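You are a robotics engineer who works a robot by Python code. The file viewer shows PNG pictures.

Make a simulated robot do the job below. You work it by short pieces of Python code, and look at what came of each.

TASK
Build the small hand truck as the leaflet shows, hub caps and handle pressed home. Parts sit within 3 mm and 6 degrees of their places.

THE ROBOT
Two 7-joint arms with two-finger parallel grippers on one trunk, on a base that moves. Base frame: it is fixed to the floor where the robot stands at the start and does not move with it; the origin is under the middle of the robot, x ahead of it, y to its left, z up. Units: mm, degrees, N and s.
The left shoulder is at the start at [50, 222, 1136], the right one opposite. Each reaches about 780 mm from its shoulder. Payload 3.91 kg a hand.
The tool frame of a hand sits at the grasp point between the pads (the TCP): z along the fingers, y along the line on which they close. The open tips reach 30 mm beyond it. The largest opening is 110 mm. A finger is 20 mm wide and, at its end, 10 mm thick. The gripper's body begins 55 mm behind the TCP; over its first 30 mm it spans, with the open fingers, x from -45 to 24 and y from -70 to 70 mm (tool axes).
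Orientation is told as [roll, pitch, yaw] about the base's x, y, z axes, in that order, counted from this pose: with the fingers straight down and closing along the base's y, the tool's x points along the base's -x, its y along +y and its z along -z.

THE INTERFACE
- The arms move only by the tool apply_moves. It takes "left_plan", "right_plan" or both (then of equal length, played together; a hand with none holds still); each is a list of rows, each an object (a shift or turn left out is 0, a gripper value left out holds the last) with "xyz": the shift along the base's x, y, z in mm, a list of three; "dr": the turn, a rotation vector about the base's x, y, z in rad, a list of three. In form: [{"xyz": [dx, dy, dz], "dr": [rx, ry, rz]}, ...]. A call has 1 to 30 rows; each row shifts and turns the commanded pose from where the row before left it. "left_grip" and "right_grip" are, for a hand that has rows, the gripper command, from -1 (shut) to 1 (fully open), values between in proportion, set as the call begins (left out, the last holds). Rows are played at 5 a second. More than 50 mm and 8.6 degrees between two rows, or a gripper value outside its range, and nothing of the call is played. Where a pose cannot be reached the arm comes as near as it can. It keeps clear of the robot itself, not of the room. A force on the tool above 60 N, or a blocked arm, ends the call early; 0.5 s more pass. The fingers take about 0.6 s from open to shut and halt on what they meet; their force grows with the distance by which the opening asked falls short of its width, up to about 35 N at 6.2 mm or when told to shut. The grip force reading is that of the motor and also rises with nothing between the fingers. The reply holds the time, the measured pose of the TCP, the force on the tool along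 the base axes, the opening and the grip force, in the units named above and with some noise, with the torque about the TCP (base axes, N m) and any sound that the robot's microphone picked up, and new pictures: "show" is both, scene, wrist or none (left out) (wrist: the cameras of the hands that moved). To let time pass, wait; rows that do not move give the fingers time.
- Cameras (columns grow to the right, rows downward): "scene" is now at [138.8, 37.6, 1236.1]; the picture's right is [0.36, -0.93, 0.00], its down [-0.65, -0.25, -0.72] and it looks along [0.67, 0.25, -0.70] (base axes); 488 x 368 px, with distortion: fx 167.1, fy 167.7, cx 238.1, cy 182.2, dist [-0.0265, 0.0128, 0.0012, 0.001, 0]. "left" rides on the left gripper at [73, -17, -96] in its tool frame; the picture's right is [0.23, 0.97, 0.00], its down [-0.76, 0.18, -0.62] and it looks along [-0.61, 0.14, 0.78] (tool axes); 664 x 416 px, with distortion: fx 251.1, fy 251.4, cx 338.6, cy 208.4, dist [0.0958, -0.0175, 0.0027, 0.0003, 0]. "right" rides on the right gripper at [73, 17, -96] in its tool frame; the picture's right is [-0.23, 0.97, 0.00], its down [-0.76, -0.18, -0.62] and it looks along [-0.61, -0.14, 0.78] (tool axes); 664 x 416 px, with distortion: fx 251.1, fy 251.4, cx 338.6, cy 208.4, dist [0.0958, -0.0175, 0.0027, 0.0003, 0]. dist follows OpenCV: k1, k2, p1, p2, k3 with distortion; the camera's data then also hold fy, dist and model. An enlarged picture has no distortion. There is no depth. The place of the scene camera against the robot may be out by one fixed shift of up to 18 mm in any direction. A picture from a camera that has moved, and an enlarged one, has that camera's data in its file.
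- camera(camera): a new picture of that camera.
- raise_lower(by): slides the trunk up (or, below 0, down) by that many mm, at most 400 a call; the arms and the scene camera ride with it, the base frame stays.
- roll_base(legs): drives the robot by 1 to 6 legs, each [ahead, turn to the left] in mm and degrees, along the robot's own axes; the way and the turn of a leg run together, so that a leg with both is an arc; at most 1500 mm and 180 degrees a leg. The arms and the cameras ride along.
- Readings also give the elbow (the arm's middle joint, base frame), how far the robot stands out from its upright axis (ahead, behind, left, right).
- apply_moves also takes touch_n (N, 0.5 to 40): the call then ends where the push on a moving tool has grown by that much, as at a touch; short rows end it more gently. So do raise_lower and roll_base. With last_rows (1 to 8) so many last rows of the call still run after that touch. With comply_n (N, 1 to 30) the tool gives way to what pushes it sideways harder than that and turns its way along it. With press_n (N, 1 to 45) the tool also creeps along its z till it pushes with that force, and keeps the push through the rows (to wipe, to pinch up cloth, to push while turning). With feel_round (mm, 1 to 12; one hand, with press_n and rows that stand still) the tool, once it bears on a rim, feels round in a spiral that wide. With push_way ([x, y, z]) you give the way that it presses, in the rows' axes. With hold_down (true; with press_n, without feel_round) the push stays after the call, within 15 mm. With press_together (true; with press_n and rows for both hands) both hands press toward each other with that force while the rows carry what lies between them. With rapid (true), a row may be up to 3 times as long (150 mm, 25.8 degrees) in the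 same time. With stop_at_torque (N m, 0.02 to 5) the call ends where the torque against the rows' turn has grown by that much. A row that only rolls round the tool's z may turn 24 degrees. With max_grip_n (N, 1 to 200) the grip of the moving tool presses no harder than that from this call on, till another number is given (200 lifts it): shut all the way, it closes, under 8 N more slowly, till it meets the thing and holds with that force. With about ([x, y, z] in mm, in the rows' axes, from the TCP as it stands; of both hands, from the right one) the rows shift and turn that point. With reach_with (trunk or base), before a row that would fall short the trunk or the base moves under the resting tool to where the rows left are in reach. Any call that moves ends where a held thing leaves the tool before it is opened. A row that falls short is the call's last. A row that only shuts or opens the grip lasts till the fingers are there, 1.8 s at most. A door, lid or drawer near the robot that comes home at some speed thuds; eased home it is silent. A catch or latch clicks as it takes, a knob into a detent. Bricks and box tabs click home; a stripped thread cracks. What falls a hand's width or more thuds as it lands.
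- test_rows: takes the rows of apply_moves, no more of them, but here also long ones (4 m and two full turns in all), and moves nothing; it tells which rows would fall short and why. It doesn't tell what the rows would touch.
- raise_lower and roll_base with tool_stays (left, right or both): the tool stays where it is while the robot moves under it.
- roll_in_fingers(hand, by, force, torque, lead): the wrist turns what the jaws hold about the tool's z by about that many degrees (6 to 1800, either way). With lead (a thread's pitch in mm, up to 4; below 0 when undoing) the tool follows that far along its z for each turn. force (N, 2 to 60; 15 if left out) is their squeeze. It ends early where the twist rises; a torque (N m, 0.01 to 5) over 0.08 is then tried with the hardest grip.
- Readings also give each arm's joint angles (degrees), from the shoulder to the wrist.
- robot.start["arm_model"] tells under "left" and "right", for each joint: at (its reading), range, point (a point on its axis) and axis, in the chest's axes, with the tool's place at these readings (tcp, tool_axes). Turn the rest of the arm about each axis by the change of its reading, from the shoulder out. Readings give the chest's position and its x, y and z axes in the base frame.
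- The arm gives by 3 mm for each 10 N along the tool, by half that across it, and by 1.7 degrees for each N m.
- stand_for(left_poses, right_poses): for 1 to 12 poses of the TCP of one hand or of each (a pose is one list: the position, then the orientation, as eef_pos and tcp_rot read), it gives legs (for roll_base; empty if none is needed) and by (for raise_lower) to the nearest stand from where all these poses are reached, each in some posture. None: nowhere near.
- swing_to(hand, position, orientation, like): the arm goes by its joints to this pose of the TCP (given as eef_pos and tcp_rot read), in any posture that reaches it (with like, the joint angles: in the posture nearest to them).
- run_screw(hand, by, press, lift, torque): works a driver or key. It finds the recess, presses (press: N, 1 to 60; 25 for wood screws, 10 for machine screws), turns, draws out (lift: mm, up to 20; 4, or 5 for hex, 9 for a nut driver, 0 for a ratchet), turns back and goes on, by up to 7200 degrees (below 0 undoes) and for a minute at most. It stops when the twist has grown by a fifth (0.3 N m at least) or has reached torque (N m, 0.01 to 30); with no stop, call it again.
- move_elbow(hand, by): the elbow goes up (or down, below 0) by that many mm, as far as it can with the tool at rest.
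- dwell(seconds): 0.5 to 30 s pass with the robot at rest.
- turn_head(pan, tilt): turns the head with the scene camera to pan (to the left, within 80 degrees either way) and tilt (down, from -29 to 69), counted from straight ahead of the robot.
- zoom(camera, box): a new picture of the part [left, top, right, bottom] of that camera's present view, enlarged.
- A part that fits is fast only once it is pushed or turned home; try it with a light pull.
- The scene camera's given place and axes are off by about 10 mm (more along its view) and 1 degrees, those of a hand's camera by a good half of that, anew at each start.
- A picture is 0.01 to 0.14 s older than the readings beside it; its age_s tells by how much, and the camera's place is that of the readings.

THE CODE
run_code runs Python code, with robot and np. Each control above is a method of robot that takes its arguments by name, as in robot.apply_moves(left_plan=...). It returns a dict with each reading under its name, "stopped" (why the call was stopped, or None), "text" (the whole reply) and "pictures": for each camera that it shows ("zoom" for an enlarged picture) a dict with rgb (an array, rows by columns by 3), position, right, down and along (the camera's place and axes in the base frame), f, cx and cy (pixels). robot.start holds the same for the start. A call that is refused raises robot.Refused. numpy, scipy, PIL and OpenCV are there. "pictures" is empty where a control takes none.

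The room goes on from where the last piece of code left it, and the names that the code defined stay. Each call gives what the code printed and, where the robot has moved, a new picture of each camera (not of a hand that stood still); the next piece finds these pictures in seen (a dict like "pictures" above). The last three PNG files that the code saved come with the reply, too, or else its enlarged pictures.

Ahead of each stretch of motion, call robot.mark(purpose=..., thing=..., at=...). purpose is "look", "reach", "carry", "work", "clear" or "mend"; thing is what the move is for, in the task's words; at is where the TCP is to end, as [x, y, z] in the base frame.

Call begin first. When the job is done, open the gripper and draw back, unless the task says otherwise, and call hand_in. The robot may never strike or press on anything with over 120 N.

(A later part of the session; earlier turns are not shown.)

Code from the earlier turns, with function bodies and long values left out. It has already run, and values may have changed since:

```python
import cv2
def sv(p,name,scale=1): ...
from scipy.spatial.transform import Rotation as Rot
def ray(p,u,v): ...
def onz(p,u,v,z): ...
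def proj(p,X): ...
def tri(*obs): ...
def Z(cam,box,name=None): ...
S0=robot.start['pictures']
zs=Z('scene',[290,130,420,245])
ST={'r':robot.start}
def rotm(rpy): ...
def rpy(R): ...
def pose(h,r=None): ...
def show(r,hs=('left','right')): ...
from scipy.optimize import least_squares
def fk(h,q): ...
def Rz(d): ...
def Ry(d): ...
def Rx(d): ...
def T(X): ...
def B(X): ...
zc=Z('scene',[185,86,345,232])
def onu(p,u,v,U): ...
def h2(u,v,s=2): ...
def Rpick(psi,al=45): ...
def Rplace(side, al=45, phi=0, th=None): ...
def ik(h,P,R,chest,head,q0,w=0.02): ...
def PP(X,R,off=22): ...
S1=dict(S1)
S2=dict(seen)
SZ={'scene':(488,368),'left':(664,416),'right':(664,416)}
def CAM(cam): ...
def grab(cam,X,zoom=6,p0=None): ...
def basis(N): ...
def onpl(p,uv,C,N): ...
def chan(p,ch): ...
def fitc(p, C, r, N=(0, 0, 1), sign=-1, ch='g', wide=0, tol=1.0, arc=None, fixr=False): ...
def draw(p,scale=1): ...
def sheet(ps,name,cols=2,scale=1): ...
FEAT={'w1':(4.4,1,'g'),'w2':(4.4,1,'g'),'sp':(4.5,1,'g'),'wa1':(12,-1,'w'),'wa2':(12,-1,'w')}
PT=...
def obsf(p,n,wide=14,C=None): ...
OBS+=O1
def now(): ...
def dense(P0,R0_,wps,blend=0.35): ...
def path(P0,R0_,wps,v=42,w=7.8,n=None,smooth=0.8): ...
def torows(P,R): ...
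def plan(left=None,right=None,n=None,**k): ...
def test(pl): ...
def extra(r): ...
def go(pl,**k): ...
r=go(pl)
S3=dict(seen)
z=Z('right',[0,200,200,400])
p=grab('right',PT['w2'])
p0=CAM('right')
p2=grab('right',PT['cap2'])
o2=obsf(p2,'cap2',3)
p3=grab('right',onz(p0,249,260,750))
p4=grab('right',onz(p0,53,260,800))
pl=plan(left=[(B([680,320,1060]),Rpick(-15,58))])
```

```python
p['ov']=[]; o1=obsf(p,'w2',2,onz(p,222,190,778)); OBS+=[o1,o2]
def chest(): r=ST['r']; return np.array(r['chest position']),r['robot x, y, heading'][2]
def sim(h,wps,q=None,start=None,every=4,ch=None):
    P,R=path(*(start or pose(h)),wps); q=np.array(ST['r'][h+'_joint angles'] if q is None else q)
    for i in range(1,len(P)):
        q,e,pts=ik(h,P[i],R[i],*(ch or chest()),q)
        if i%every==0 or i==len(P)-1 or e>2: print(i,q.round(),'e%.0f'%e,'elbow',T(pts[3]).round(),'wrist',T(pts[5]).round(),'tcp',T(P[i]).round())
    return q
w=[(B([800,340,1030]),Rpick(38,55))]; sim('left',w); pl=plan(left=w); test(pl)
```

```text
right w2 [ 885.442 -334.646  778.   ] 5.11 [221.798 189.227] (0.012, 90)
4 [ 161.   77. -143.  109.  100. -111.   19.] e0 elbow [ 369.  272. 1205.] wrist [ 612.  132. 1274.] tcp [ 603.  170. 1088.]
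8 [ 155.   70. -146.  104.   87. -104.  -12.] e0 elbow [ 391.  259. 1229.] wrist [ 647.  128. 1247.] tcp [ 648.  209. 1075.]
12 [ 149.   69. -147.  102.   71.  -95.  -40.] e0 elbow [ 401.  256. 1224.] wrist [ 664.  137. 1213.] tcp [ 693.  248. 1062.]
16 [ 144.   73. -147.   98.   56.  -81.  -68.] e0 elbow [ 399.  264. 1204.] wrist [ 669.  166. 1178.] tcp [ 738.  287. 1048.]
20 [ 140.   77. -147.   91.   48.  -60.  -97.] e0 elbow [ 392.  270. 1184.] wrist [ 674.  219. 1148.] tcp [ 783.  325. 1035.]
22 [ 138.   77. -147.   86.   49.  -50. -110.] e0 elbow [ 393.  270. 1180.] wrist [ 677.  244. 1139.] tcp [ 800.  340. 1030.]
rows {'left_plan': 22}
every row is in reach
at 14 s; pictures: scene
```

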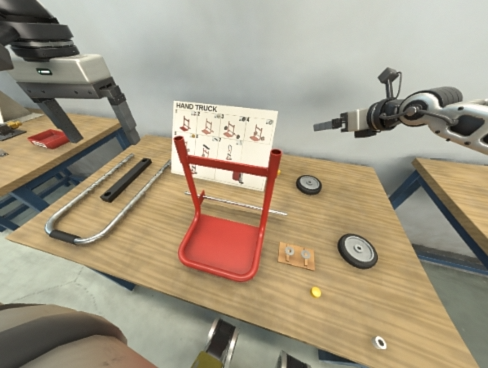

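```python
robot.mark(purpose='look',thing='second spacer',at=list(B([800,340,1030]).round()))
r=go(pl)
```

```text
t 18.5 stopped: None
  left [661.5, 562.8, 1029.7] [-0.3, 55.1, -124.8] F [0.0, 1.5, 0.0] T [-0.01, 0.02, -0.04] w 110.2 gf 0.1 q [120.5, 80.5, -124.8, 85.6, 46.0, -53.9, -113.6]
at 18 s; pictures: scene, left
```

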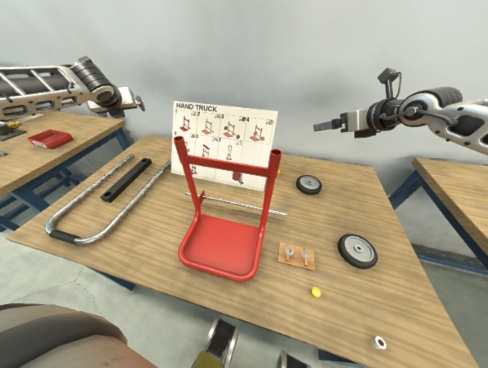

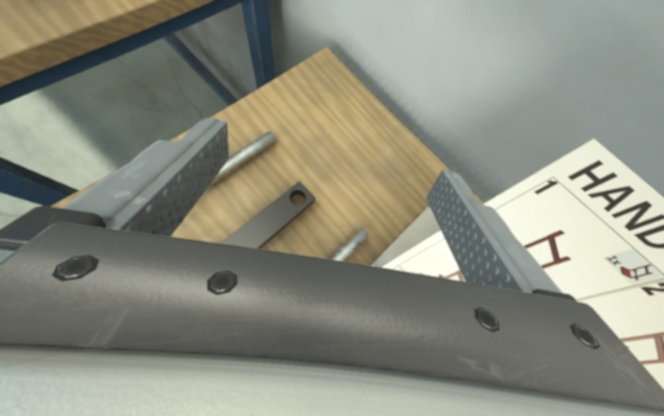

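```python
S4=dict(seen)
def ortho(p,z=750,U=(380,1120),V=(-650,580),res=2):
    us=np.arange(U[1],U[0],-res); vs=np.arange(V[1],V[0],-res)
    G=np.stack(list(np.meshgrid(us,vs,indexing='ij'))+[np.full((len(us),len(vs)),z)],-1).reshape(-1,3); X=B(G)
    uv=proj(p,X).astype(np.float32); d=X-p['position']; c=(d@p['along'])/np.linalg.norm(d,axis=1); uv[c<.45]=-10
    uv=uv.reshape(len(us),len(vs),2)
    return {'rgb':cv2.remap(p['rgb'],uv[...,0],uv[...,1],cv2.INTER_CUBIC)}
sheet([ortho(x) for x in (S0['scene'],S1['scene'],S0['right'],S4['scene'],S3['right'],S4['left'])],'a.png',3)
z=Z('left',[340,140,540,300]); sv(z,'b.png',1.5)
```

```text
at 18 s; pictures: a.png, b.png
```

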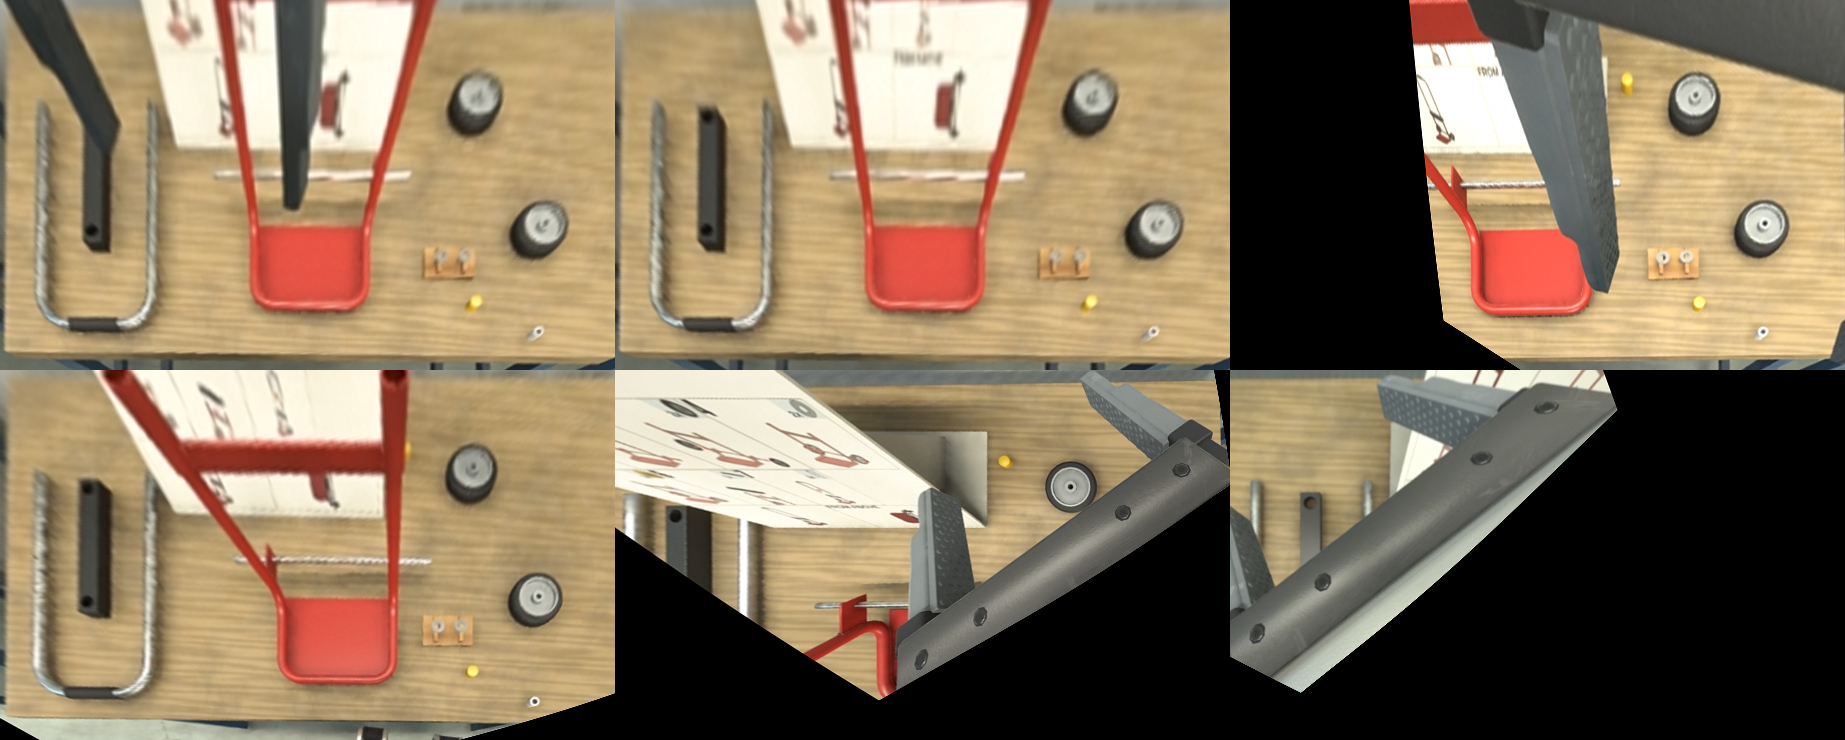

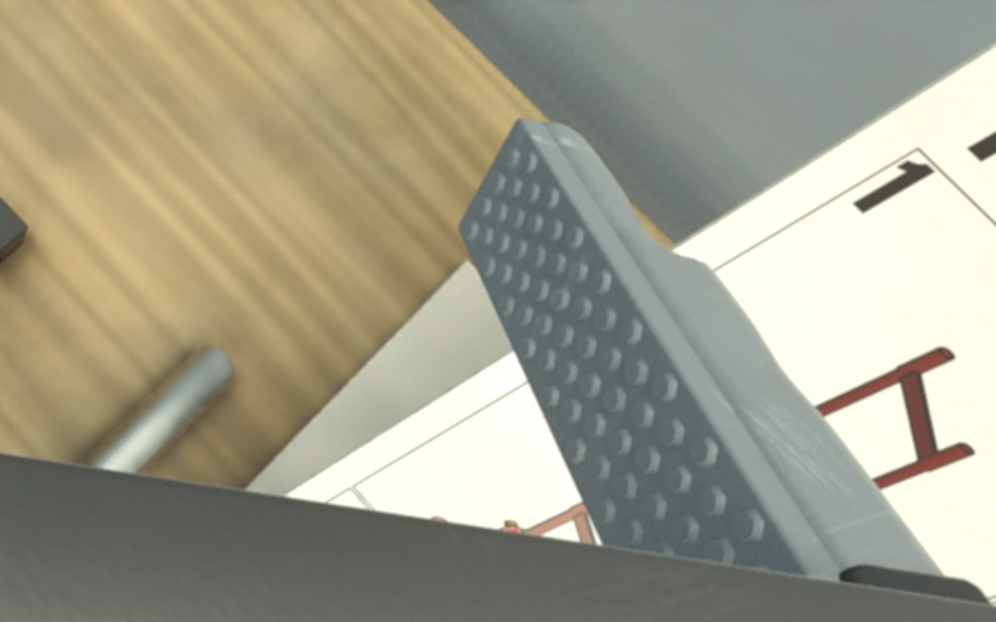

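```python
z1=Z('scene',[0,105,110,190]); z2=Z('scene',[385,140,487,230]); z3=Z('left',[0,0,280,175]); z4=Z('right',[500,180,664,330])
sheet([z1,z2,z3,z4],'a.png',2,1)
sv(S2['right']['rgb'][0:416,0:330],'b.png',2.5)
sv(np.hstack([S1['scene']['rgb'][90:240,0:150],S1['scene']['rgb'][90:240,338:488],S0['right']['rgb'][266:416,0:250]]),'c.png',3)
```

```text
at 18 s; pictures: a.png, b.png, c.png
```

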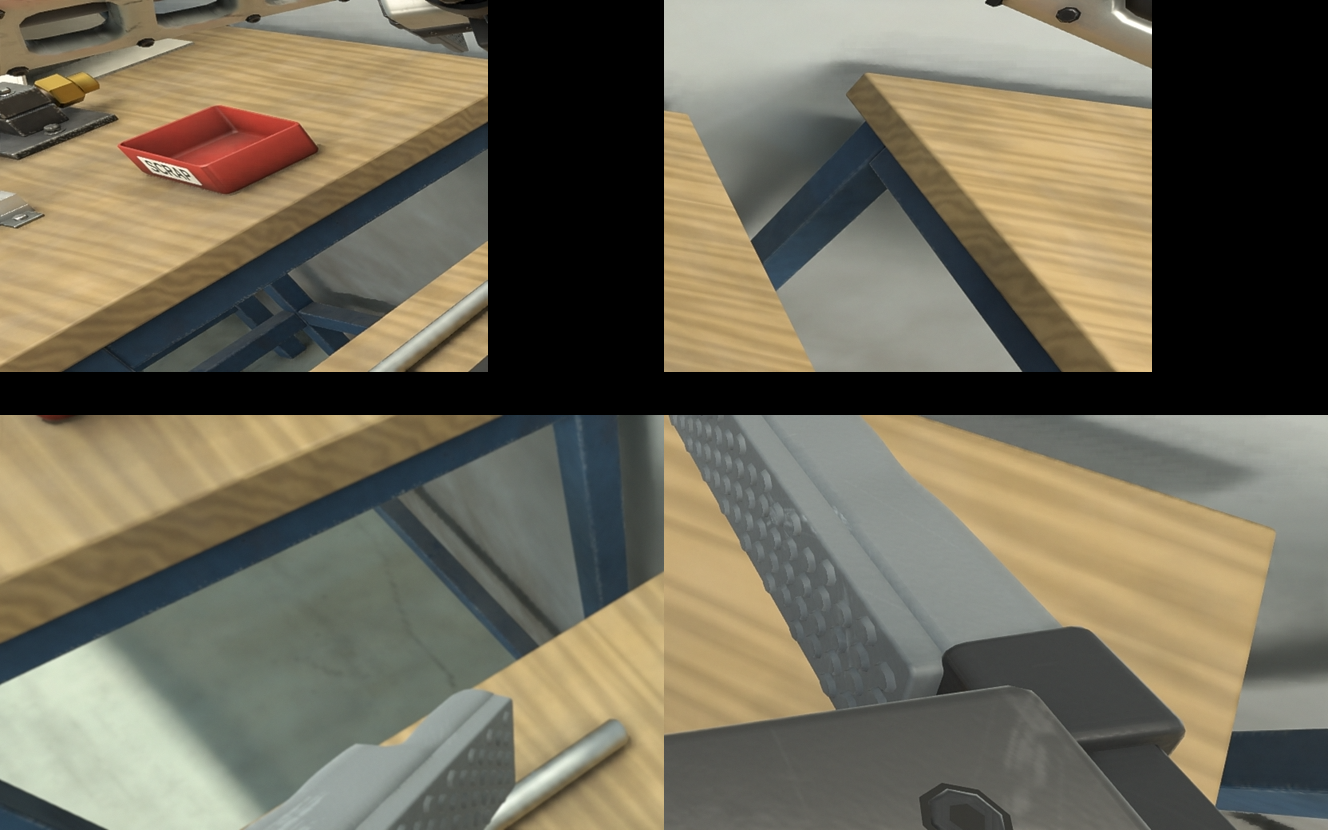

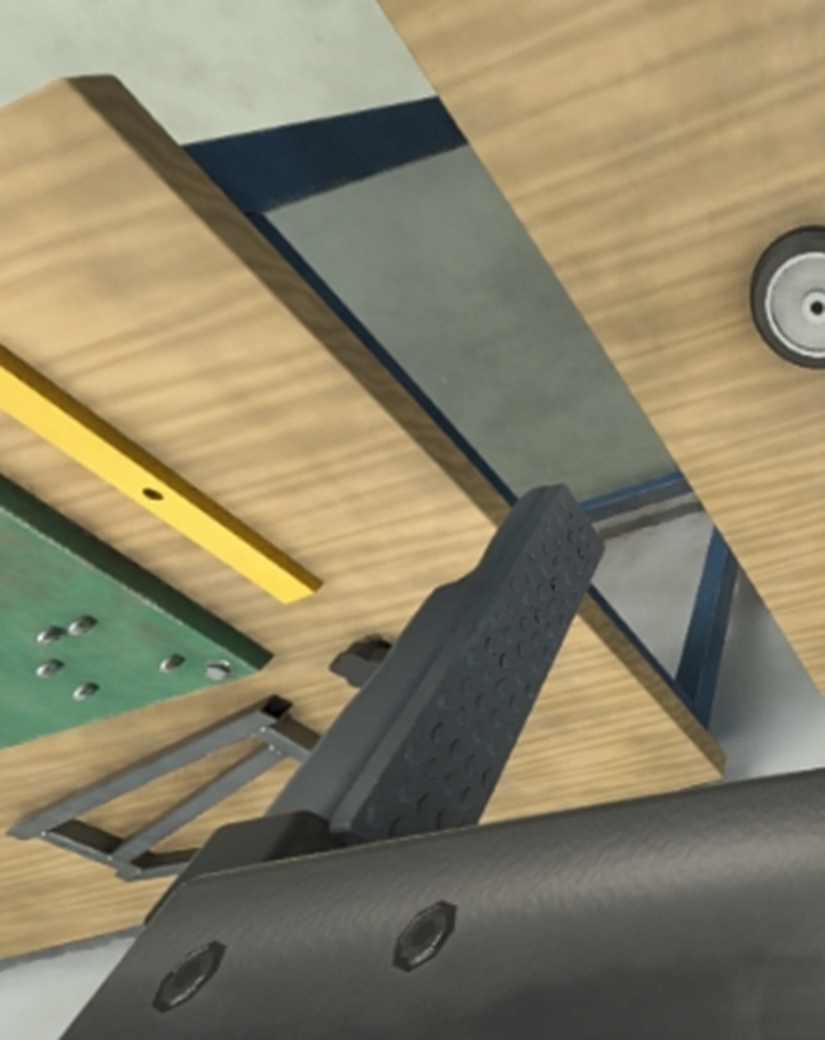

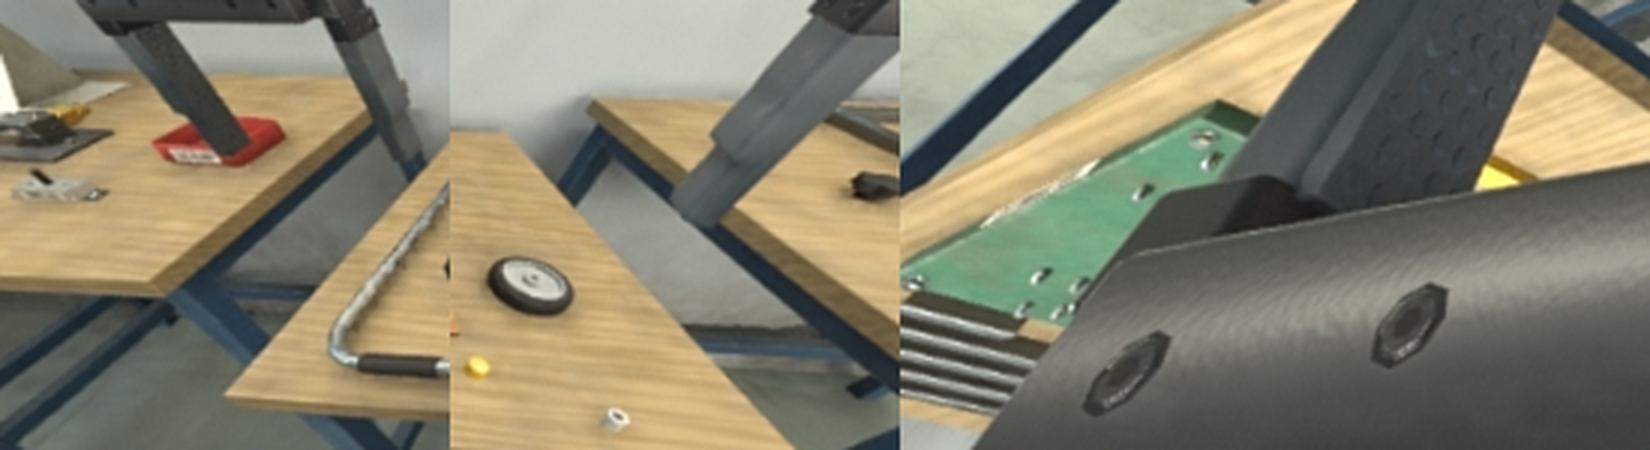

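```python
robot.mark(purpose='look',thing='second spacer',at=list(pose('right')[0]))
r=robot.turn_head(pan=-58,tilt=36); ST['r']=r
S5=r['pictures']; sv(S5['scene'],'a.png',2.5)
```

```text
at 20 s; pictures: scene, a.png
```

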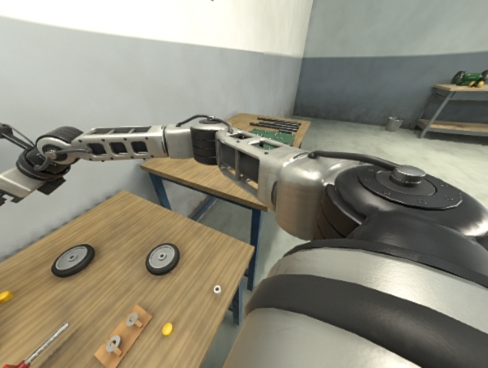

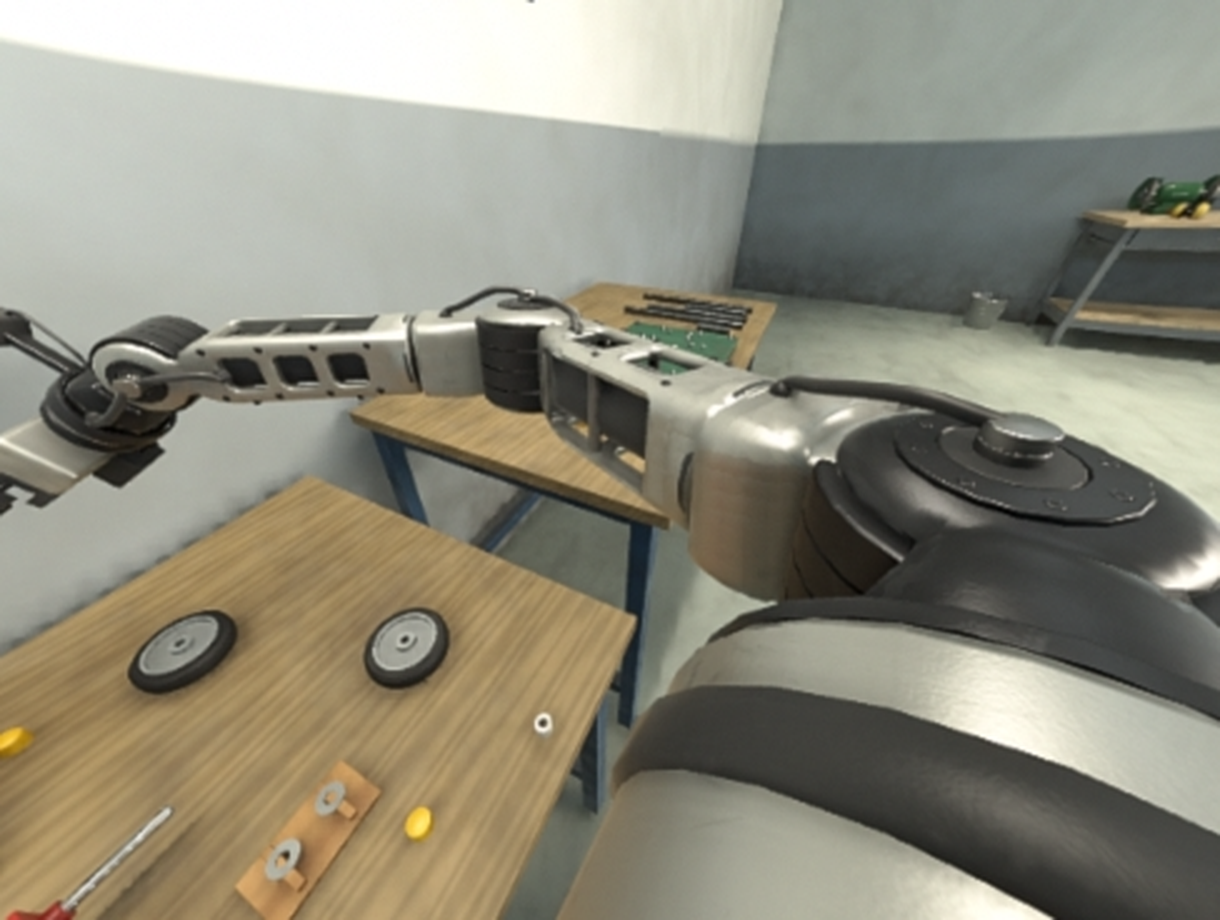

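```python
O=[];ps=[]
p0=CAM('scene')
PT['cap1']=B([515,-360,765])
for n,uv in dict(w1=(162,256),w2=(72,258),sp=(217,289),wa1=(113.5,344),wa2=(132,319.5),cap1=(167.5,329.5)).items():
    X=onz(p0,*uv,PT[n][2]); p=grab('scene',X,p0=p0); O.append(obsf(p,n,4,X)); ps.append(p)
sheet(ps,'a.png',3); OH=O
robot.mark(purpose='look',thing='second spacer',at=list(B([910,360,1020]).round()))
r=robot.turn_head(pan=12,tilt=50); ST['r']=r
pl=plan(left=[(B([910,360,1020]),Rpick(28,55))]); test(pl)
r=go(pl,left_grip=-0.27)
```

```text
scene w1 [ 640.841 -479.557  778.   ] 4.98 [243.794 183.599] (0.053, 90)
scene w2 [ 882.635 -357.016  778.   ] 5.02 [240.512 181.381] (0.096, 90)
scene sp [ 446.009 -478.925  765.   ] 4.99 [245.765 185.465] (0.05, 90)
scene wa1 [ 592.219 -291.881  765.   ] 12.3 [241.011 220.942] (0.05, 90)
scene wa2 [ 593.061 -336.578  765.   ] 12.32 [242.532 183.793] (0.048, 90)
scene cap1 [ 505.447 -359.717  765.   ] 10.3 [241.405 182.443] (0.05, 90)
rows {'left_plan': 4}
every row is in reach
t 23.4 stopped: None
  left [763.9, 615.4, 1019.2] [0.9, 55.0, -134.6] F [0.7, 0.1, -0.3] T [-0.01, -0.01, 0.01] w 40.6 gf 0.1 q [100.3, 57.6, -115.6, 41.6, 81.9, -31.4, -149.3]
at 23 s; pictures: scene, left, a.png
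```

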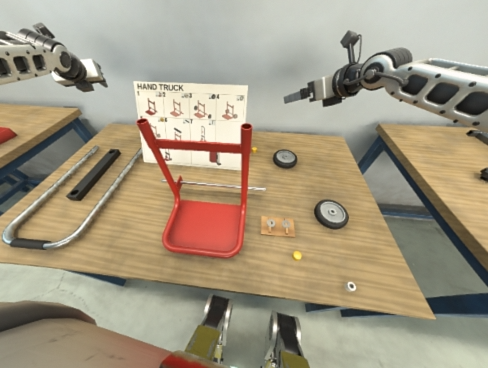

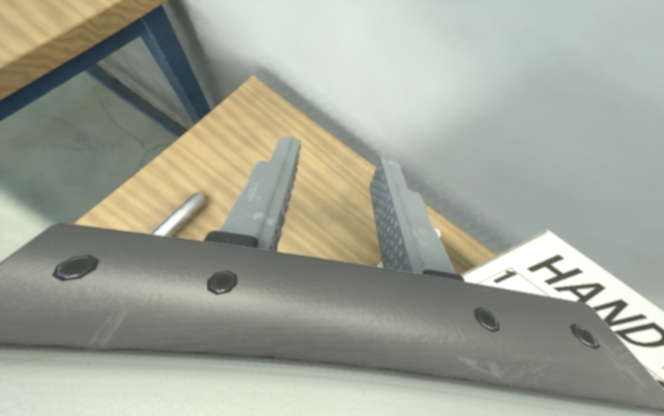

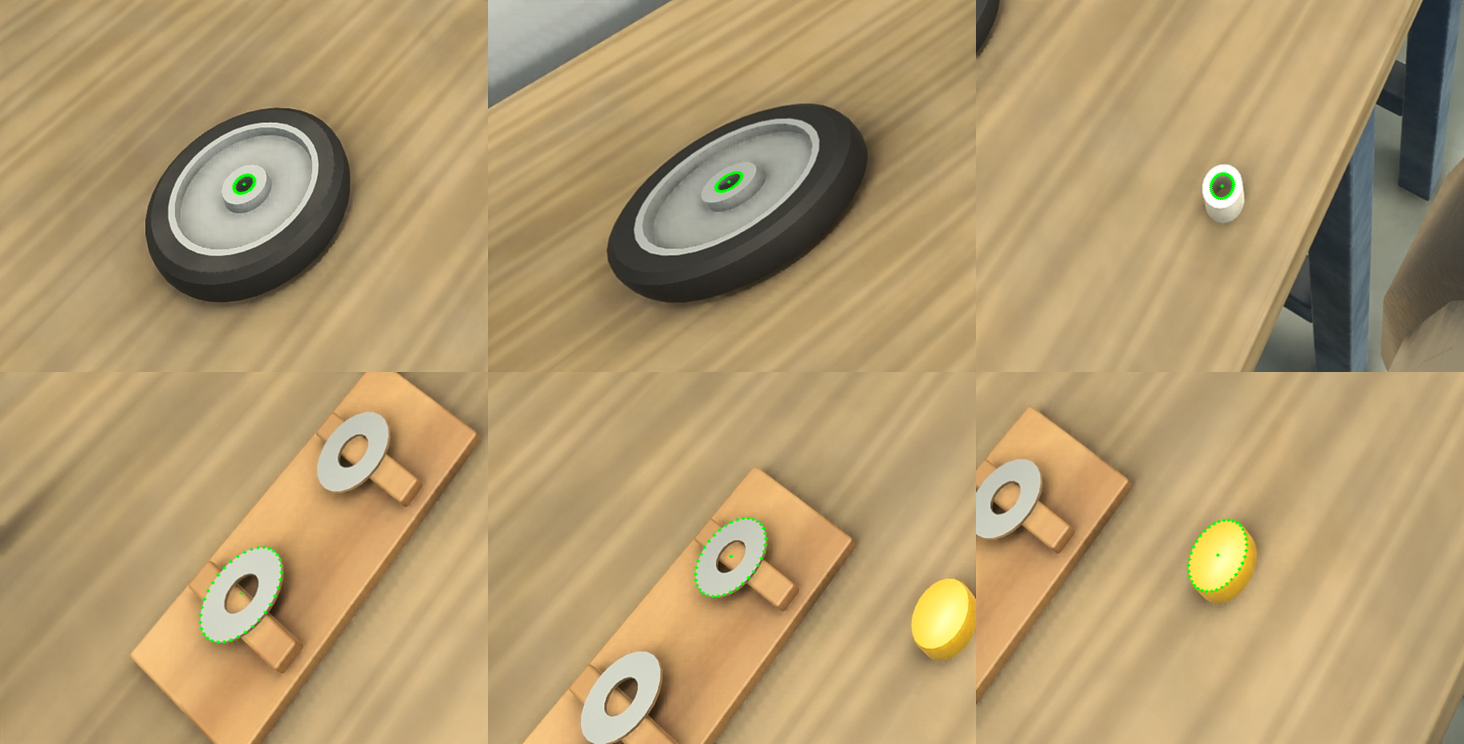

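```python
S6=dict(seen)
z=Z('left',[370,195,490,270]); z['cam']='left'; sv(z,'a.png',1.5); zsp2=z
print(T(onz(S6['left'],437,233,765)))
```

```text
[1064.469  210.13   765.   ]
at 23 s; pictures: a.png
```

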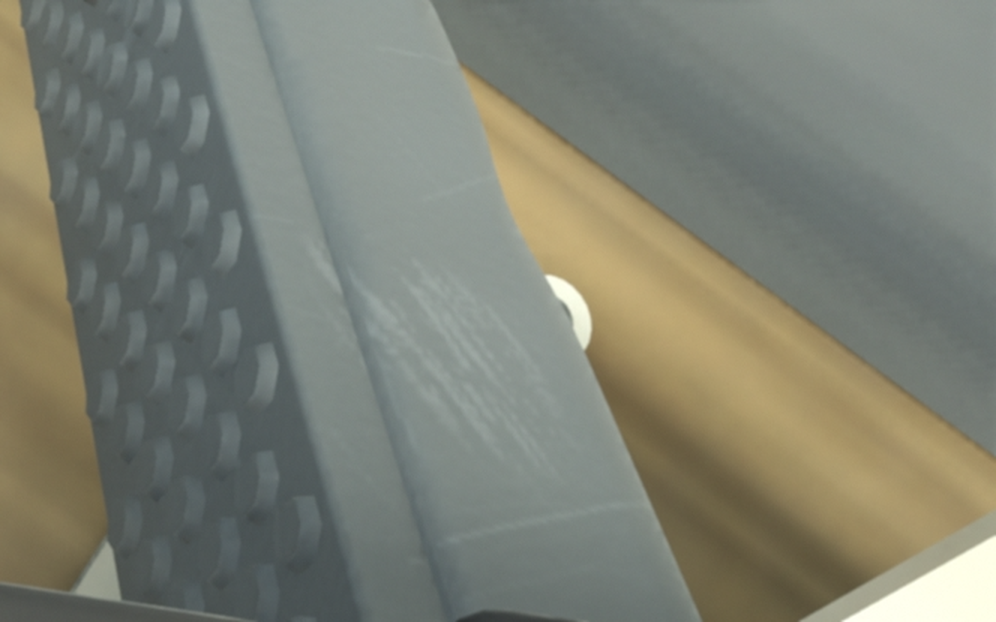

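```python
OBS+=OH
def tipshots(h):
    P,R=pose(h); w=ST['r'][h+'_grip_width']; p0=CAM(h); out=[]
    for s in (-1,1):
        p=grab(h,P+R@[0,s*w/2,24],p0=p0); p['ov']=[proj(p,[P+R@[x,s*(w/2+t),30] for x in (-10,10) for t in (0,10)])]; p['w']=w; p['tool']=(P,R); out.append(p)
    return out
TIP={'r110':tipshots('right'),'l40':tipshots('left')}
sheet(TIP['r110']+TIP['l40'],'a.png',2,1.5)
z=Z('scene',[150,270,350,367]); sv(z,'b.png',2)
for h in ('left','right'):
    p=CAM(h); P,R=pose(h); print(h,R.T@(p['position']-P),R.T@p['right'],R.T@p['down'],R.T@p['along'])
    p=CAM(h); print(p['position'],p['along'])
    p=CAM(h); print(p['position'],p['along'])
```

```text
left [ 71.682 -17.766 -97.02 ] [0.228 0.974 0.004] [-0.761  0.181 -0.623] [-0.607  0.139  0.782]
[ 723.4  601.8 1133.4] [ 0.312  0.101 -0.945]
[ 723.4  601.8 1133.4] [ 0.312  0.101 -0.945]
right [ 74.372  17.875 -95.948] [-0.227  0.974 -0.   ] [-0.76  -0.177 -0.625] [-0.609 -0.142  0.781]
[ 939.  -110.4 1132.5] [ 0.101  0.358 -0.928]
[ 939.  -110.4 1132.5] [ 0.101  0.358 -0.928]
at 23 s; pictures: a.png, b.png
```

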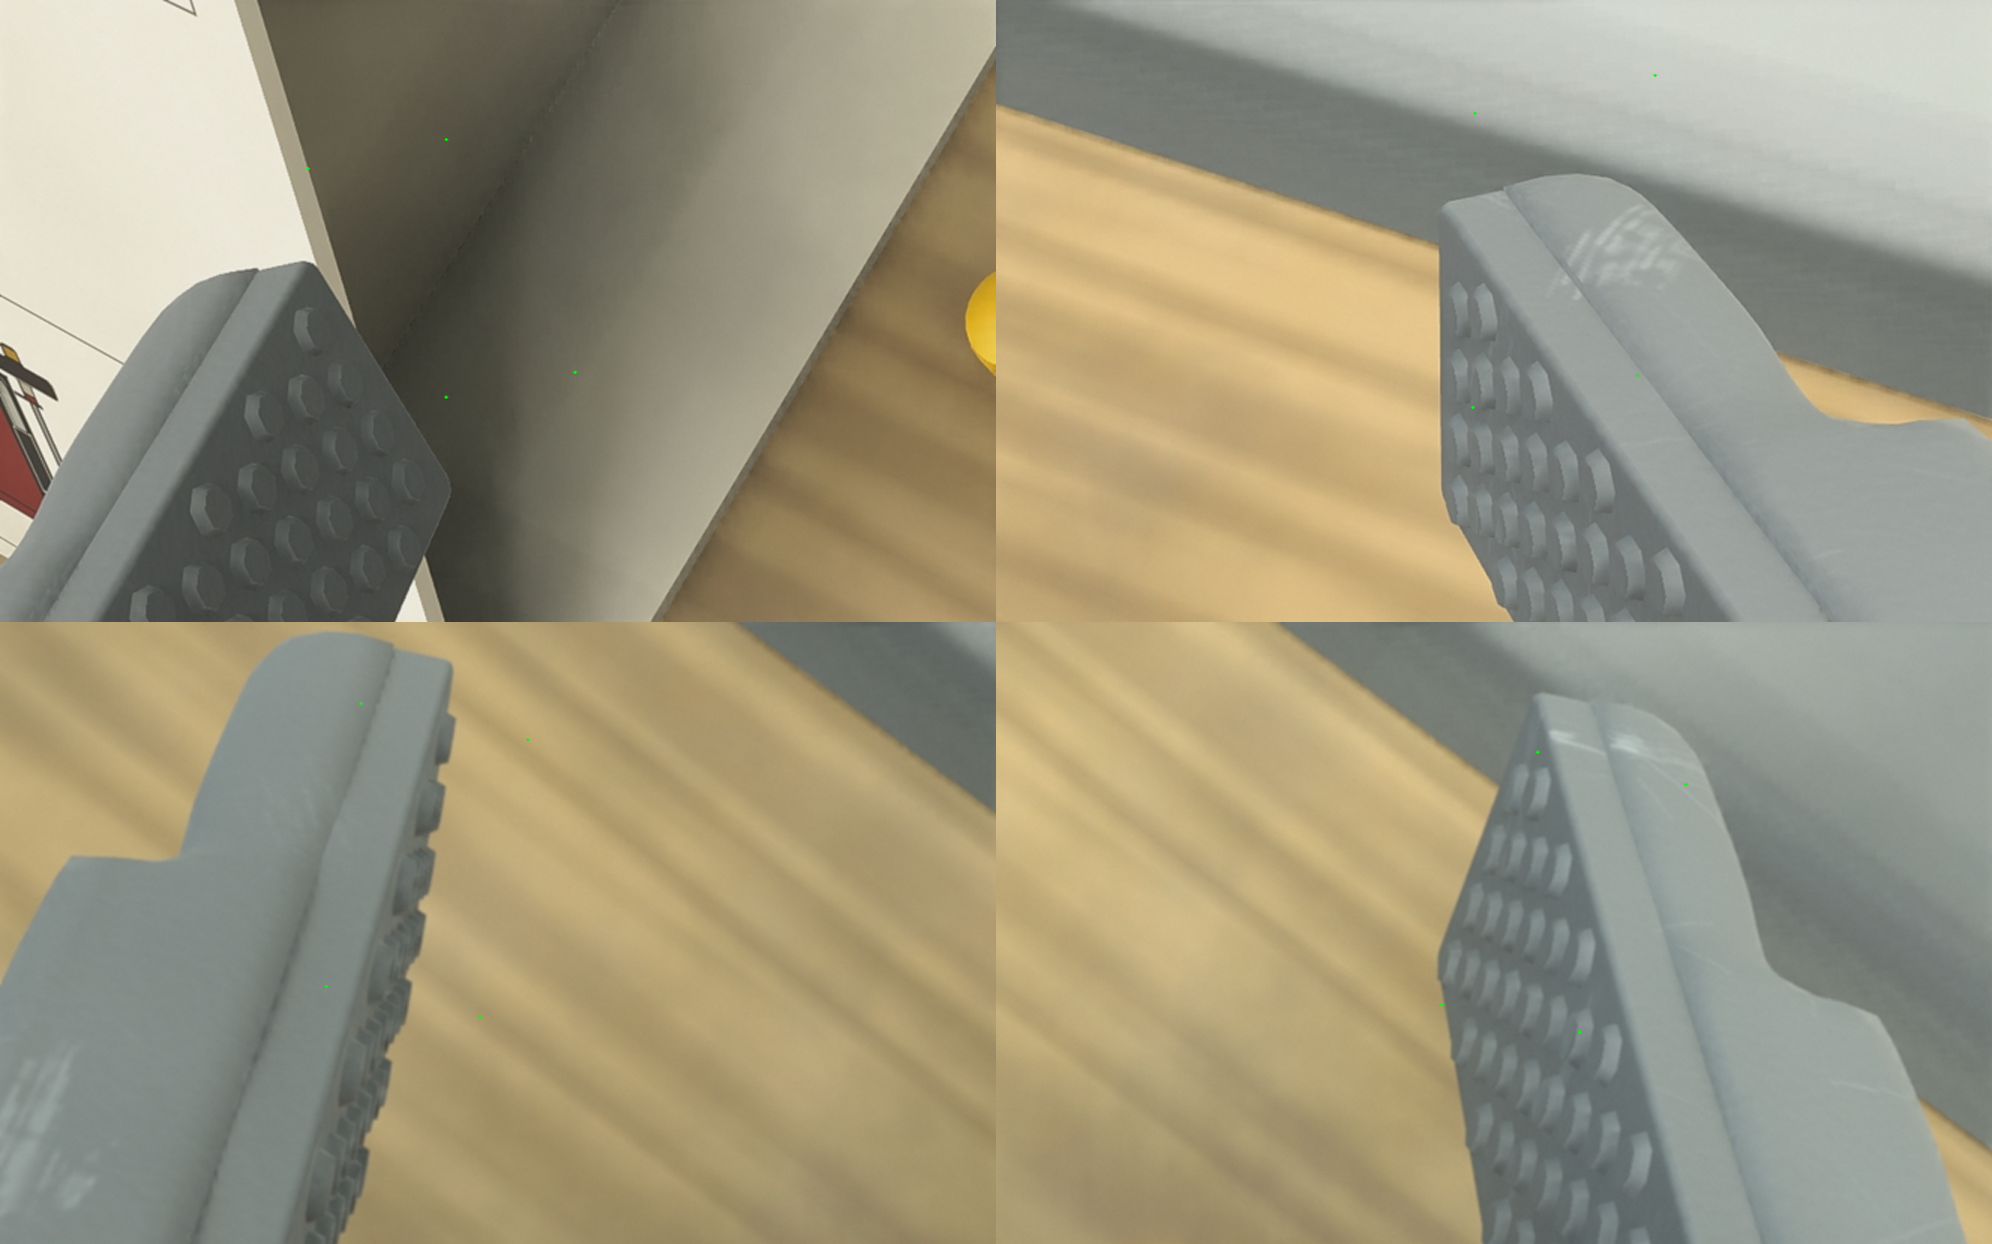

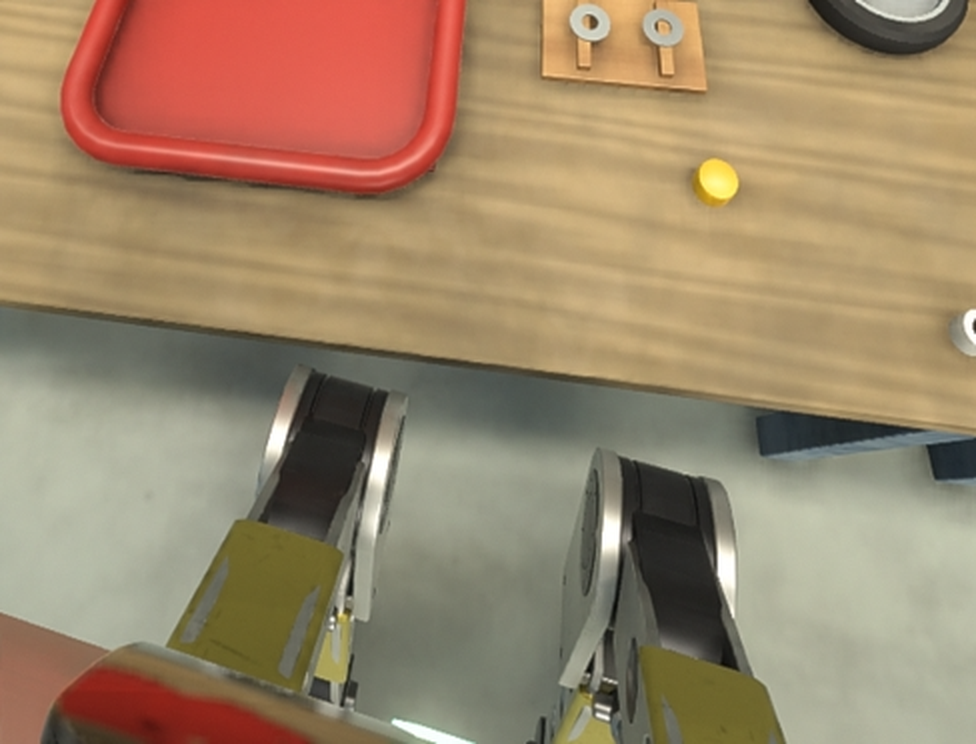

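```python
r=robot.dwell(seconds=0.5); ST['r']=r
for h in ('left','right'):
    for p,(P,R) in ((S0[h],pose(h,robot.start)),(CAM(h),pose(h))):
        print(h,R.T@(p['position']-P),R.T@p['right'],R.T@p['down'],R.T@p['along'])
show(r)
```

```text
left [ 74.062 -17.708 -95.569] [ 0.227  0.974 -0.003] [-0.762  0.175 -0.624] [-0.607  0.143  0.781]
left [ 72.291 -19.315 -95.231] [0.227 0.974 0.002] [-0.761  0.178 -0.623] [-0.607  0.14   0.782]
right [ 72.4  16.3 -95.1] [-0.226  0.974 -0.   ] [-0.763 -0.177 -0.622] [-0.606 -0.141  0.783]
right [ 74.388  17.783 -95.953] [-0.227  0.974  0.   ] [-0.76  -0.177 -0.625] [-0.609 -0.142  0.781]
t 23.9 stopped: None
  left [763.6, 615.5, 1019.4] [0.7, 55.0, -134.6] F [0.1, -0.6, -0.1] T [0.01, 0.01, -0.01] w 40.6 gf 0.0 q [100.3, 57.6, -115.7, 41.8, 81.6, -31.4, -149.0]
  right [951.2, -65.9, 1018.7] [0.4, 58.4, -127.1] F [0.4, -1.0, -0.7] T [0.01, 0.01, -0.08] w 110.1 gf 0.0 q [85.1, 25.6, -84.4, 68.1, -96.3, 33.3, 0.9]
at 24 s; pictures: scene
```

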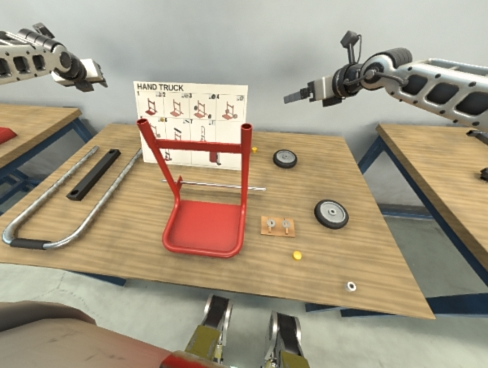

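```python
def axes(p): 
    M=np.stack([p['right'],p['down'],p['along']],1); U,_,V=np.linalg.svd(M); return U@V
NOM={}
for h,s in (('left',-1),('right',1)):
    rt=np.array([-s*17,73,0.]); rt/=np.linalg.norm(rt); al=np.array([-.607,-s*.1414,.782]); al/=np.linalg.norm(al)
    NOM[h]=(np.array([73,s*17,-96.]),np.stack([rt,np.cross(al,rt),al],1))
def toolof(p):
    t,M=NOM[p['cam']]; q=p.get('raw',p); R=axes(q)@M.T; return np.array(q['position'])-R@t,R
CAL={'left':np.zeros(6),'right':np.zeros(6),'scene':np.zeros(9)}
def cor(p,cal=None):
    raw=p.get('raw',p); c=(cal or CAL)[p['cam']]; M=axes(raw); q=dict(p); q['raw']={k:raw[k] for k in ('position','right','down','along')}
    q['position']=np.array(raw['position'])+M@c[:3]
    if p['cam']=='scene': q['position']=q['position']+Rz(p.get('hd',11.1))@c[6:9]
    M=M@Rot.from_rotvec(np.radians(c[3:6])).as_matrix(); q['right'],q['down'],q['along']=M.T
    return q
zs['hd']=0; zc['hd']=0
def CAM(cam): 
    p=robot.camera(camera=cam)['pictures'][cam]; return tag(p,cam)
def tag(p,cam):
    p['cam']=cam; p['hd']=ST['r']['robot x, y, heading'][2]; p['t']=ST['r']['time']
    if cam!='scene': p['tool']=pose(cam); p['w']=ST['r'][cam+'_grip_width']
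    return cor(p)
def grab(cam,X,zoom=6,p0=None):
    p0=p0 or CAM(cam); u,v=proj(p0,X); W,H=SZ[cam]; w,h=W/zoom,H/zoom
    l=np.clip(u-w/2,0,W-w); t=np.clip(v-h/2,0,H-h)
    return tag(Z(cam,[l,t,l+w,t+h]),cam)
TOBS=[]
def addtip(p,s,x,uv,sc=1.5): TOBS.append((p,s,x,*h2(*uv,sc)))
a,b=TIP['r110']; addtip(a,-1,10,(313,261)); addtip(a,-1,-10,(452,490)); addtip(b,1,10,(444,203)); addtip(b,1,-10,(446,495))
a,b=TIP['l40']; addtip(a,-1,10,(454,40)); addtip(b,1,10,(540,69)); addtip(b,1,-10,(441,338))
def angres(q,X,u,v):
    o,d=ray(q,u,v); e=X-o; L=np.linalg.norm(e); e=e/L-d; return np.array([e@q['right'],e@q['down']])*L,L
def BA(verbose=True):
    names=sorted({o[1] for o in OBS})
    def unpack(x): return {'left':x[:6],'right':x[6:12],'scene':x[12:21]},x[21:24],{n:x[24+3*i:27+3*i] for i,n in enumerate(names)}
    def f(x,rep=False):
        cal,g,pt=unpack(x); res=[cal['left']/[4,4,4,.6,.6,.6],cal['right']/[4,4,4,.6,.6,.6],cal['scene']/[7,7,10,1,1,1,9,9,9],g/.4]
        for p,n,u,v in OBS:
            e,L=angres(cor(p,cal),pt[n],u,v); sg=np.hypot(.25,L*np.hypot(.7/p['f'],.0005))*p.get('sg',1); res.append(e/sg)
            if rep and (verbose==2 or np.abs(e/sg).max()>2): print('  res',p['cam'],p.get('t'),n,e.round(2))
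        for p,s,xx,u,v in TOBS:
            P,R=toolof(p); e,L=angres(cor(p,cal),P+R@[xx*(1+g[0]/10),s*(p['w']/2+g[1]),30+g[2]],u,v); res.append(e/.25)
            if rep and verbose==2: print('  tip',p['cam'],s,xx,e.round(2))
        for n in names: res.append((pt[n]-PT[n])/40)
        return np.concatenate(res)
    x0=np.concatenate([CAL['left'],CAL['right'],CAL['scene'],np.zeros(3)]+[PT[n] for n in names])
    s=least_squares(f,x0,loss='soft_l1',f_scale=2,max_nfev=12); cal,g,pt=unpack(s.x); f(s.x,True)
    CAL.update(cal); PT.update(pt)
    print('cost',round(s.cost,1),len(s.fun),'g',g); 
    for k in CAL: print(k,CAL[k].round(2))
    for n in names: print(n,T(PT[n]).round(1),end='; ')
    print()
BA(2)
```

```text
res scene None w1 [0.93 0.29]
  res scene None w2 [-0.27 -0.03]
  res scene None sp [0.48 1.69]
  res scene None wa1 [-0.17  1.69]
  res scene None wa2 [-0.23  1.43]
  res right None w1 [-3.53 -1.29]
  res right None w2 [ 0.25 -0.23]
  res right None wa1 [-1.01 -1.3 ]
  res right None wa2 [-2.36 -0.92]
  res scene None sp [ 0.76 -0.84]
  res scene None w1 [ 0.44 -2.42]
  res scene None w2 [ 0.25 -1.82]
  res scene None wa1 [-0.08 -0.23]
  res scene None wa2 [-0.45 -0.09]
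  res right None sp [ 3.52 -2.69]
  res right None w1 [ 3.33 -3.16]
  res right None w2 [3.14 0.15]
  res right None wa1 [2.44 2.41]
  res right None wa2 [2.47 0.88]
  res right None w2 [13.93 -0.95]
  res right None cap2 [-0.68 -0.12]
  res scene None w1 [-0.71 -0.25]
  res scene None w2 [-0.34  0.99]
  res scene None sp [ 0.06 -0.24]
  res scene None wa1 [ 0.17 -0.31]
  res scene None wa2 [ 0.15 -0.25]
  res scene None cap1 [ 0.12 -0.7 ]
  tip right -1 10 [-3.26 -1.5 ]
  tip right -1 -10 [-2.84 -1.58]
  tip right 1 10 [-2.62  0.15]
  tip right 1 -10 [-2.49  1.11]
  tip left -1 10 [0.05 0.19]
  tip left 1 10 [0.07 0.13]
  tip left 1 -10 [-0.09 -0.22]
cost 287.8 113 g [ 0.118  1.293 -4.39 ]
left [ 0.33  1.93  1.19 -2.05  0.16 -0.07]
right [14.48 -8.8   2.8  -1.36 -1.87 -0.57]
scene [-1.97 -0.46 -2.98  0.22 -0.77 -0.06  0.11 -3.06  2.78]
cap1 [ 513.5 -359.3  764.4]; cap2 [ 934.9 -206.2  764.1]; sp [ 454.3 -480.2  764.2]; w1 [ 653.3 -478.4  777.7]; w2 [ 895.5 -350.   780.2]; wa1 [ 600.4 -289.1  765.1]; wa2 [ 602.3 -334.3  764.2];
at 24 s; pictures: none, as the robot has not moved
```

```python
def BA(verbose=True,tips=True):
    names=sorted({o[1] for o in OBS})
    def pre(p,u,v):
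        raw=p.get('raw',p); M=axes(raw); q=dict(p); q.update(position=np.zeros(3),right=[1,0,0],down=[0,1,0],along=[0,0,1])
        return np.array(raw['position']),M,ray(q,u,v)[1]
    PO=[pre(p,u,v) for p,n,u,v in OBS]; TO=[pre(p,u,v)+toolof(p) for p,s,xx,u,v in TOBS]
    HD=[Rz(p.get('hd',11.1)) for p,*_ in OBS]
    def unpack(x): return {'left':x[:6],'right':x[6:12],'scene':x[12:21]},x[21:24],{n:x[24+3*i:27+3*i] for i,n in enumerate(names)}
    def f(x,rep=False):
        cal,g,pt=unpack(x); res=[cal['left']/[4,4,4,.6,.6,.6],cal['right']/[4,4,4,.6,.6,.6],cal['scene']/[7,7,10,1,1,1,9,9,9],g/.4]
        dR={k:Rot.from_rotvec(np.radians(c[3:6])).as_matrix() for k,c in cal.items()}
        def er(cam,o,M,d,X):
            e=dR[cam].T@(M.T@(X-o)-cal[cam][:3]); L=np.linalg.norm(e); return e-d*L,L
        for (p,n,u,v),(o,M,d),H in zip(OBS,PO,HD):
            if p['cam']=='scene': o=o+H@cal['scene'][6:9]
            e,L=er(p['cam'],o,M,d,pt[n]); sg=np.hypot(.3,L*np.hypot(.7/p['f'],.001))*p.get('sg',1); res.append(e/sg)
            if rep and (verbose==2 or np.abs(e/sg).max()>2): print('  res',p['cam'],p.get('t'),n,T(M@e).round(2))
        if tips:
          for (p,s,xx,u,v),(o,M,d,P,R) in zip(TOBS,TO):
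            e,L=er(p['cam'],o,M,d,P+R@[xx*(1+g[0]/10),s*(p['w']/2+g[1]),30+g[2]]); res.append(e/.25)
            if rep and verbose==2: print('  tip',p['cam'],s,xx,e.round(2))
        for n in names: res.append((pt[n]-PT[n])/40)
        return np.concatenate(res)
    x0=np.concatenate([np.zeros(24)]+[PT[n] for n in names])
    s=least_squares(lambda d:f(x0+d),np.zeros(len(x0)),method='lm'); cal,g,pt=unpack(x0+s.x); f(x0+s.x,True)
    CAL.update(cal); PT.update(pt)
    print('cost',round(s.cost,1),len(s.fun),'g',g); 
    for k in CAL: print(k,CAL[k].round(2))
    for n in names: print(n,T(PT[n]).round(1),end='; ')
    print()
BA(2,False); BA(2)
```

```text
res scene None w1 [0.68 0.38 0.19]
  res scene None w2 [0.49 0.63 0.35]
  res scene None sp [ 0.   -0.14  0.08]
  res scene None wa1 [-0.15  0.24 -0.12]
  res scene None wa2 [ 0.08  0.27 -0.04]
  res right None w1 [-0.45 -0.37 -0.08]
  res right None w2 [-0.46 -0.41 -0.44]
  res right None wa1 [0.12 0.1  0.05]
  res right None wa2 [-0.05 -0.01 -0.01]
  res scene None sp [-0.73 -0.51  0.05]
  res scene None w1 [-0.27 -0.06 -0.23]
  res scene None w2 [-0.28 -1.12  0.41]
  res scene None wa1 [-0.88 -0.63 -0.46]
  res scene None wa2 [-0.83 -0.52 -0.42]
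  res right None sp [ 0.64  1.42 -0.48]
  res right None w1 [0.41 0.67 0.  ]
  res right None w2 [ 0.4  -1.35  0.93]
  res right None wa1 [1.25 0.26 0.92]
  res right None wa2 [1.1  0.42 0.74]
  res right None w2 [ 0.07 -0.02  0.  ]
  res right None cap2 [-0.  0. -0.]
  res scene None w1 [0.09 0.09 0.04]
  res scene None w2 [ 0.03  0.92 -0.01]
  res scene None sp [ 0.03 -0.16  0.06]
  res scene None wa1 [-0.09 -0.26 -0.07]
  res scene None wa2 [-0.06 -0.21 -0.03]
  res scene None cap1 [ 0. -0.  0.]
cost 10.0 126 g [0. 0. 0.]
left [ 0.  0.  0. -0. -0.  0.]
right [ 1.81 -4.78 -0.22  0.08  0.47  0.43]
scene [-5.08  0.09 -3.82  0.21 -0.69 -0.18 -6.49  8.48  1.88]
cap1 [ 509.5 -344.4  761.9]; cap2 [ 943.4 -207.5  765.2]; sp [ 450.3 -466.3  762.4]; w1 [ 650.3 -465.3  773.7]; w2 [ 891.7 -336.2  778.3]; wa1 [ 595.6 -274.8  764.3]; wa2 [ 597.2 -320.1  764.2]; 
  res scene None w1 [0.46 0.3  0.1 ]
  res scene None w2 [0.56 0.6  0.44]
  res scene None sp [-0.08 -0.09  0.04]
  res scene None wa1 [ 0.    0.13 -0.02]
  res scene None wa2 [0.15 0.18 0.03]
  res right None w1 [-0.44 -0.5  -0.06]
  res right None w2 [-0.23 -0.86 -0.3 ]
  res right None wa1 [-0.05 -0.06 -0.02]
  res right None wa2 [-0.18 -0.18 -0.06]
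  res scene None sp [-0.92 -0.49 -0.1 ]
  res scene None w1 [-0.29 -0.15 -0.16]
  res scene None w2 [-0.1  -0.39  0.14]
  res scene None wa1 [-0.73 -0.45 -0.42]
  res scene None wa2 [-0.71 -0.4  -0.39]
  res right None sp [ 1.07  1.26 -0.2 ]
  res right None w1 [0.98 1.32 0.16]
  res right None w2 [0.18 0.12 0.23]
  res right None wa1 [1.34 1.07 0.88]
  res right None wa2 [1.31 1.16 0.74]
  res right None w2 [-0.04  0.12  0.01]
  res right None cap2 [-0.  0. -0.]
  res scene None w1 [0.13 0.23 0.02]
  res scene None w2 [-0.04  0.55 -0.08]
  res scene None sp [ 0.03 -0.15  0.05]
  res scene None wa1 [-0.09 -0.23 -0.07]
  res scene None wa2 [-0.05 -0.13 -0.02]
  res scene None cap1 [-0. -0.  0.]
  tip right -1 10 [-0.11 -0.15 -0.06]
  tip right -1 -10 [ 0.13 -0.14  0.06]
  tip right 1 10 [0.03 0.08 0.01]
  tip right 1 -10 [0.02 0.18 0.01]
  tip left -1 10 [0.08 0.05 0.02]
  tip left 1 10 [-0.04  0.03  0.01]
  tip left 1 -10 [-0.04 -0.07 -0.  ]
cost 19.2 147 g [-0.241  0.629 -0.132]
left [ 0.78  3.21  9.28 -0.18 -0.03 -0.02]
right [ 4.22 -7.97  6.25  0.07  0.5   0.64]
scene [-5.38  1.05 -1.13  0.06 -0.65 -0.21 -4.3  11.35 -1.08]
cap1 [ 509.7 -341.8  761.9]; cap2 [ 947.7 -209.1  765.3]; sp [ 452.7 -463.9  756.8]; w1 [ 652.4 -462.7  768. ]; w2 [ 896.8 -334.5  769.6]; wa1 [ 598.3 -272.5  758.3]; wa2 [ 599.8 -317.7  758.2];
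at 24 s; pictures: none, as the robot has not moved
```

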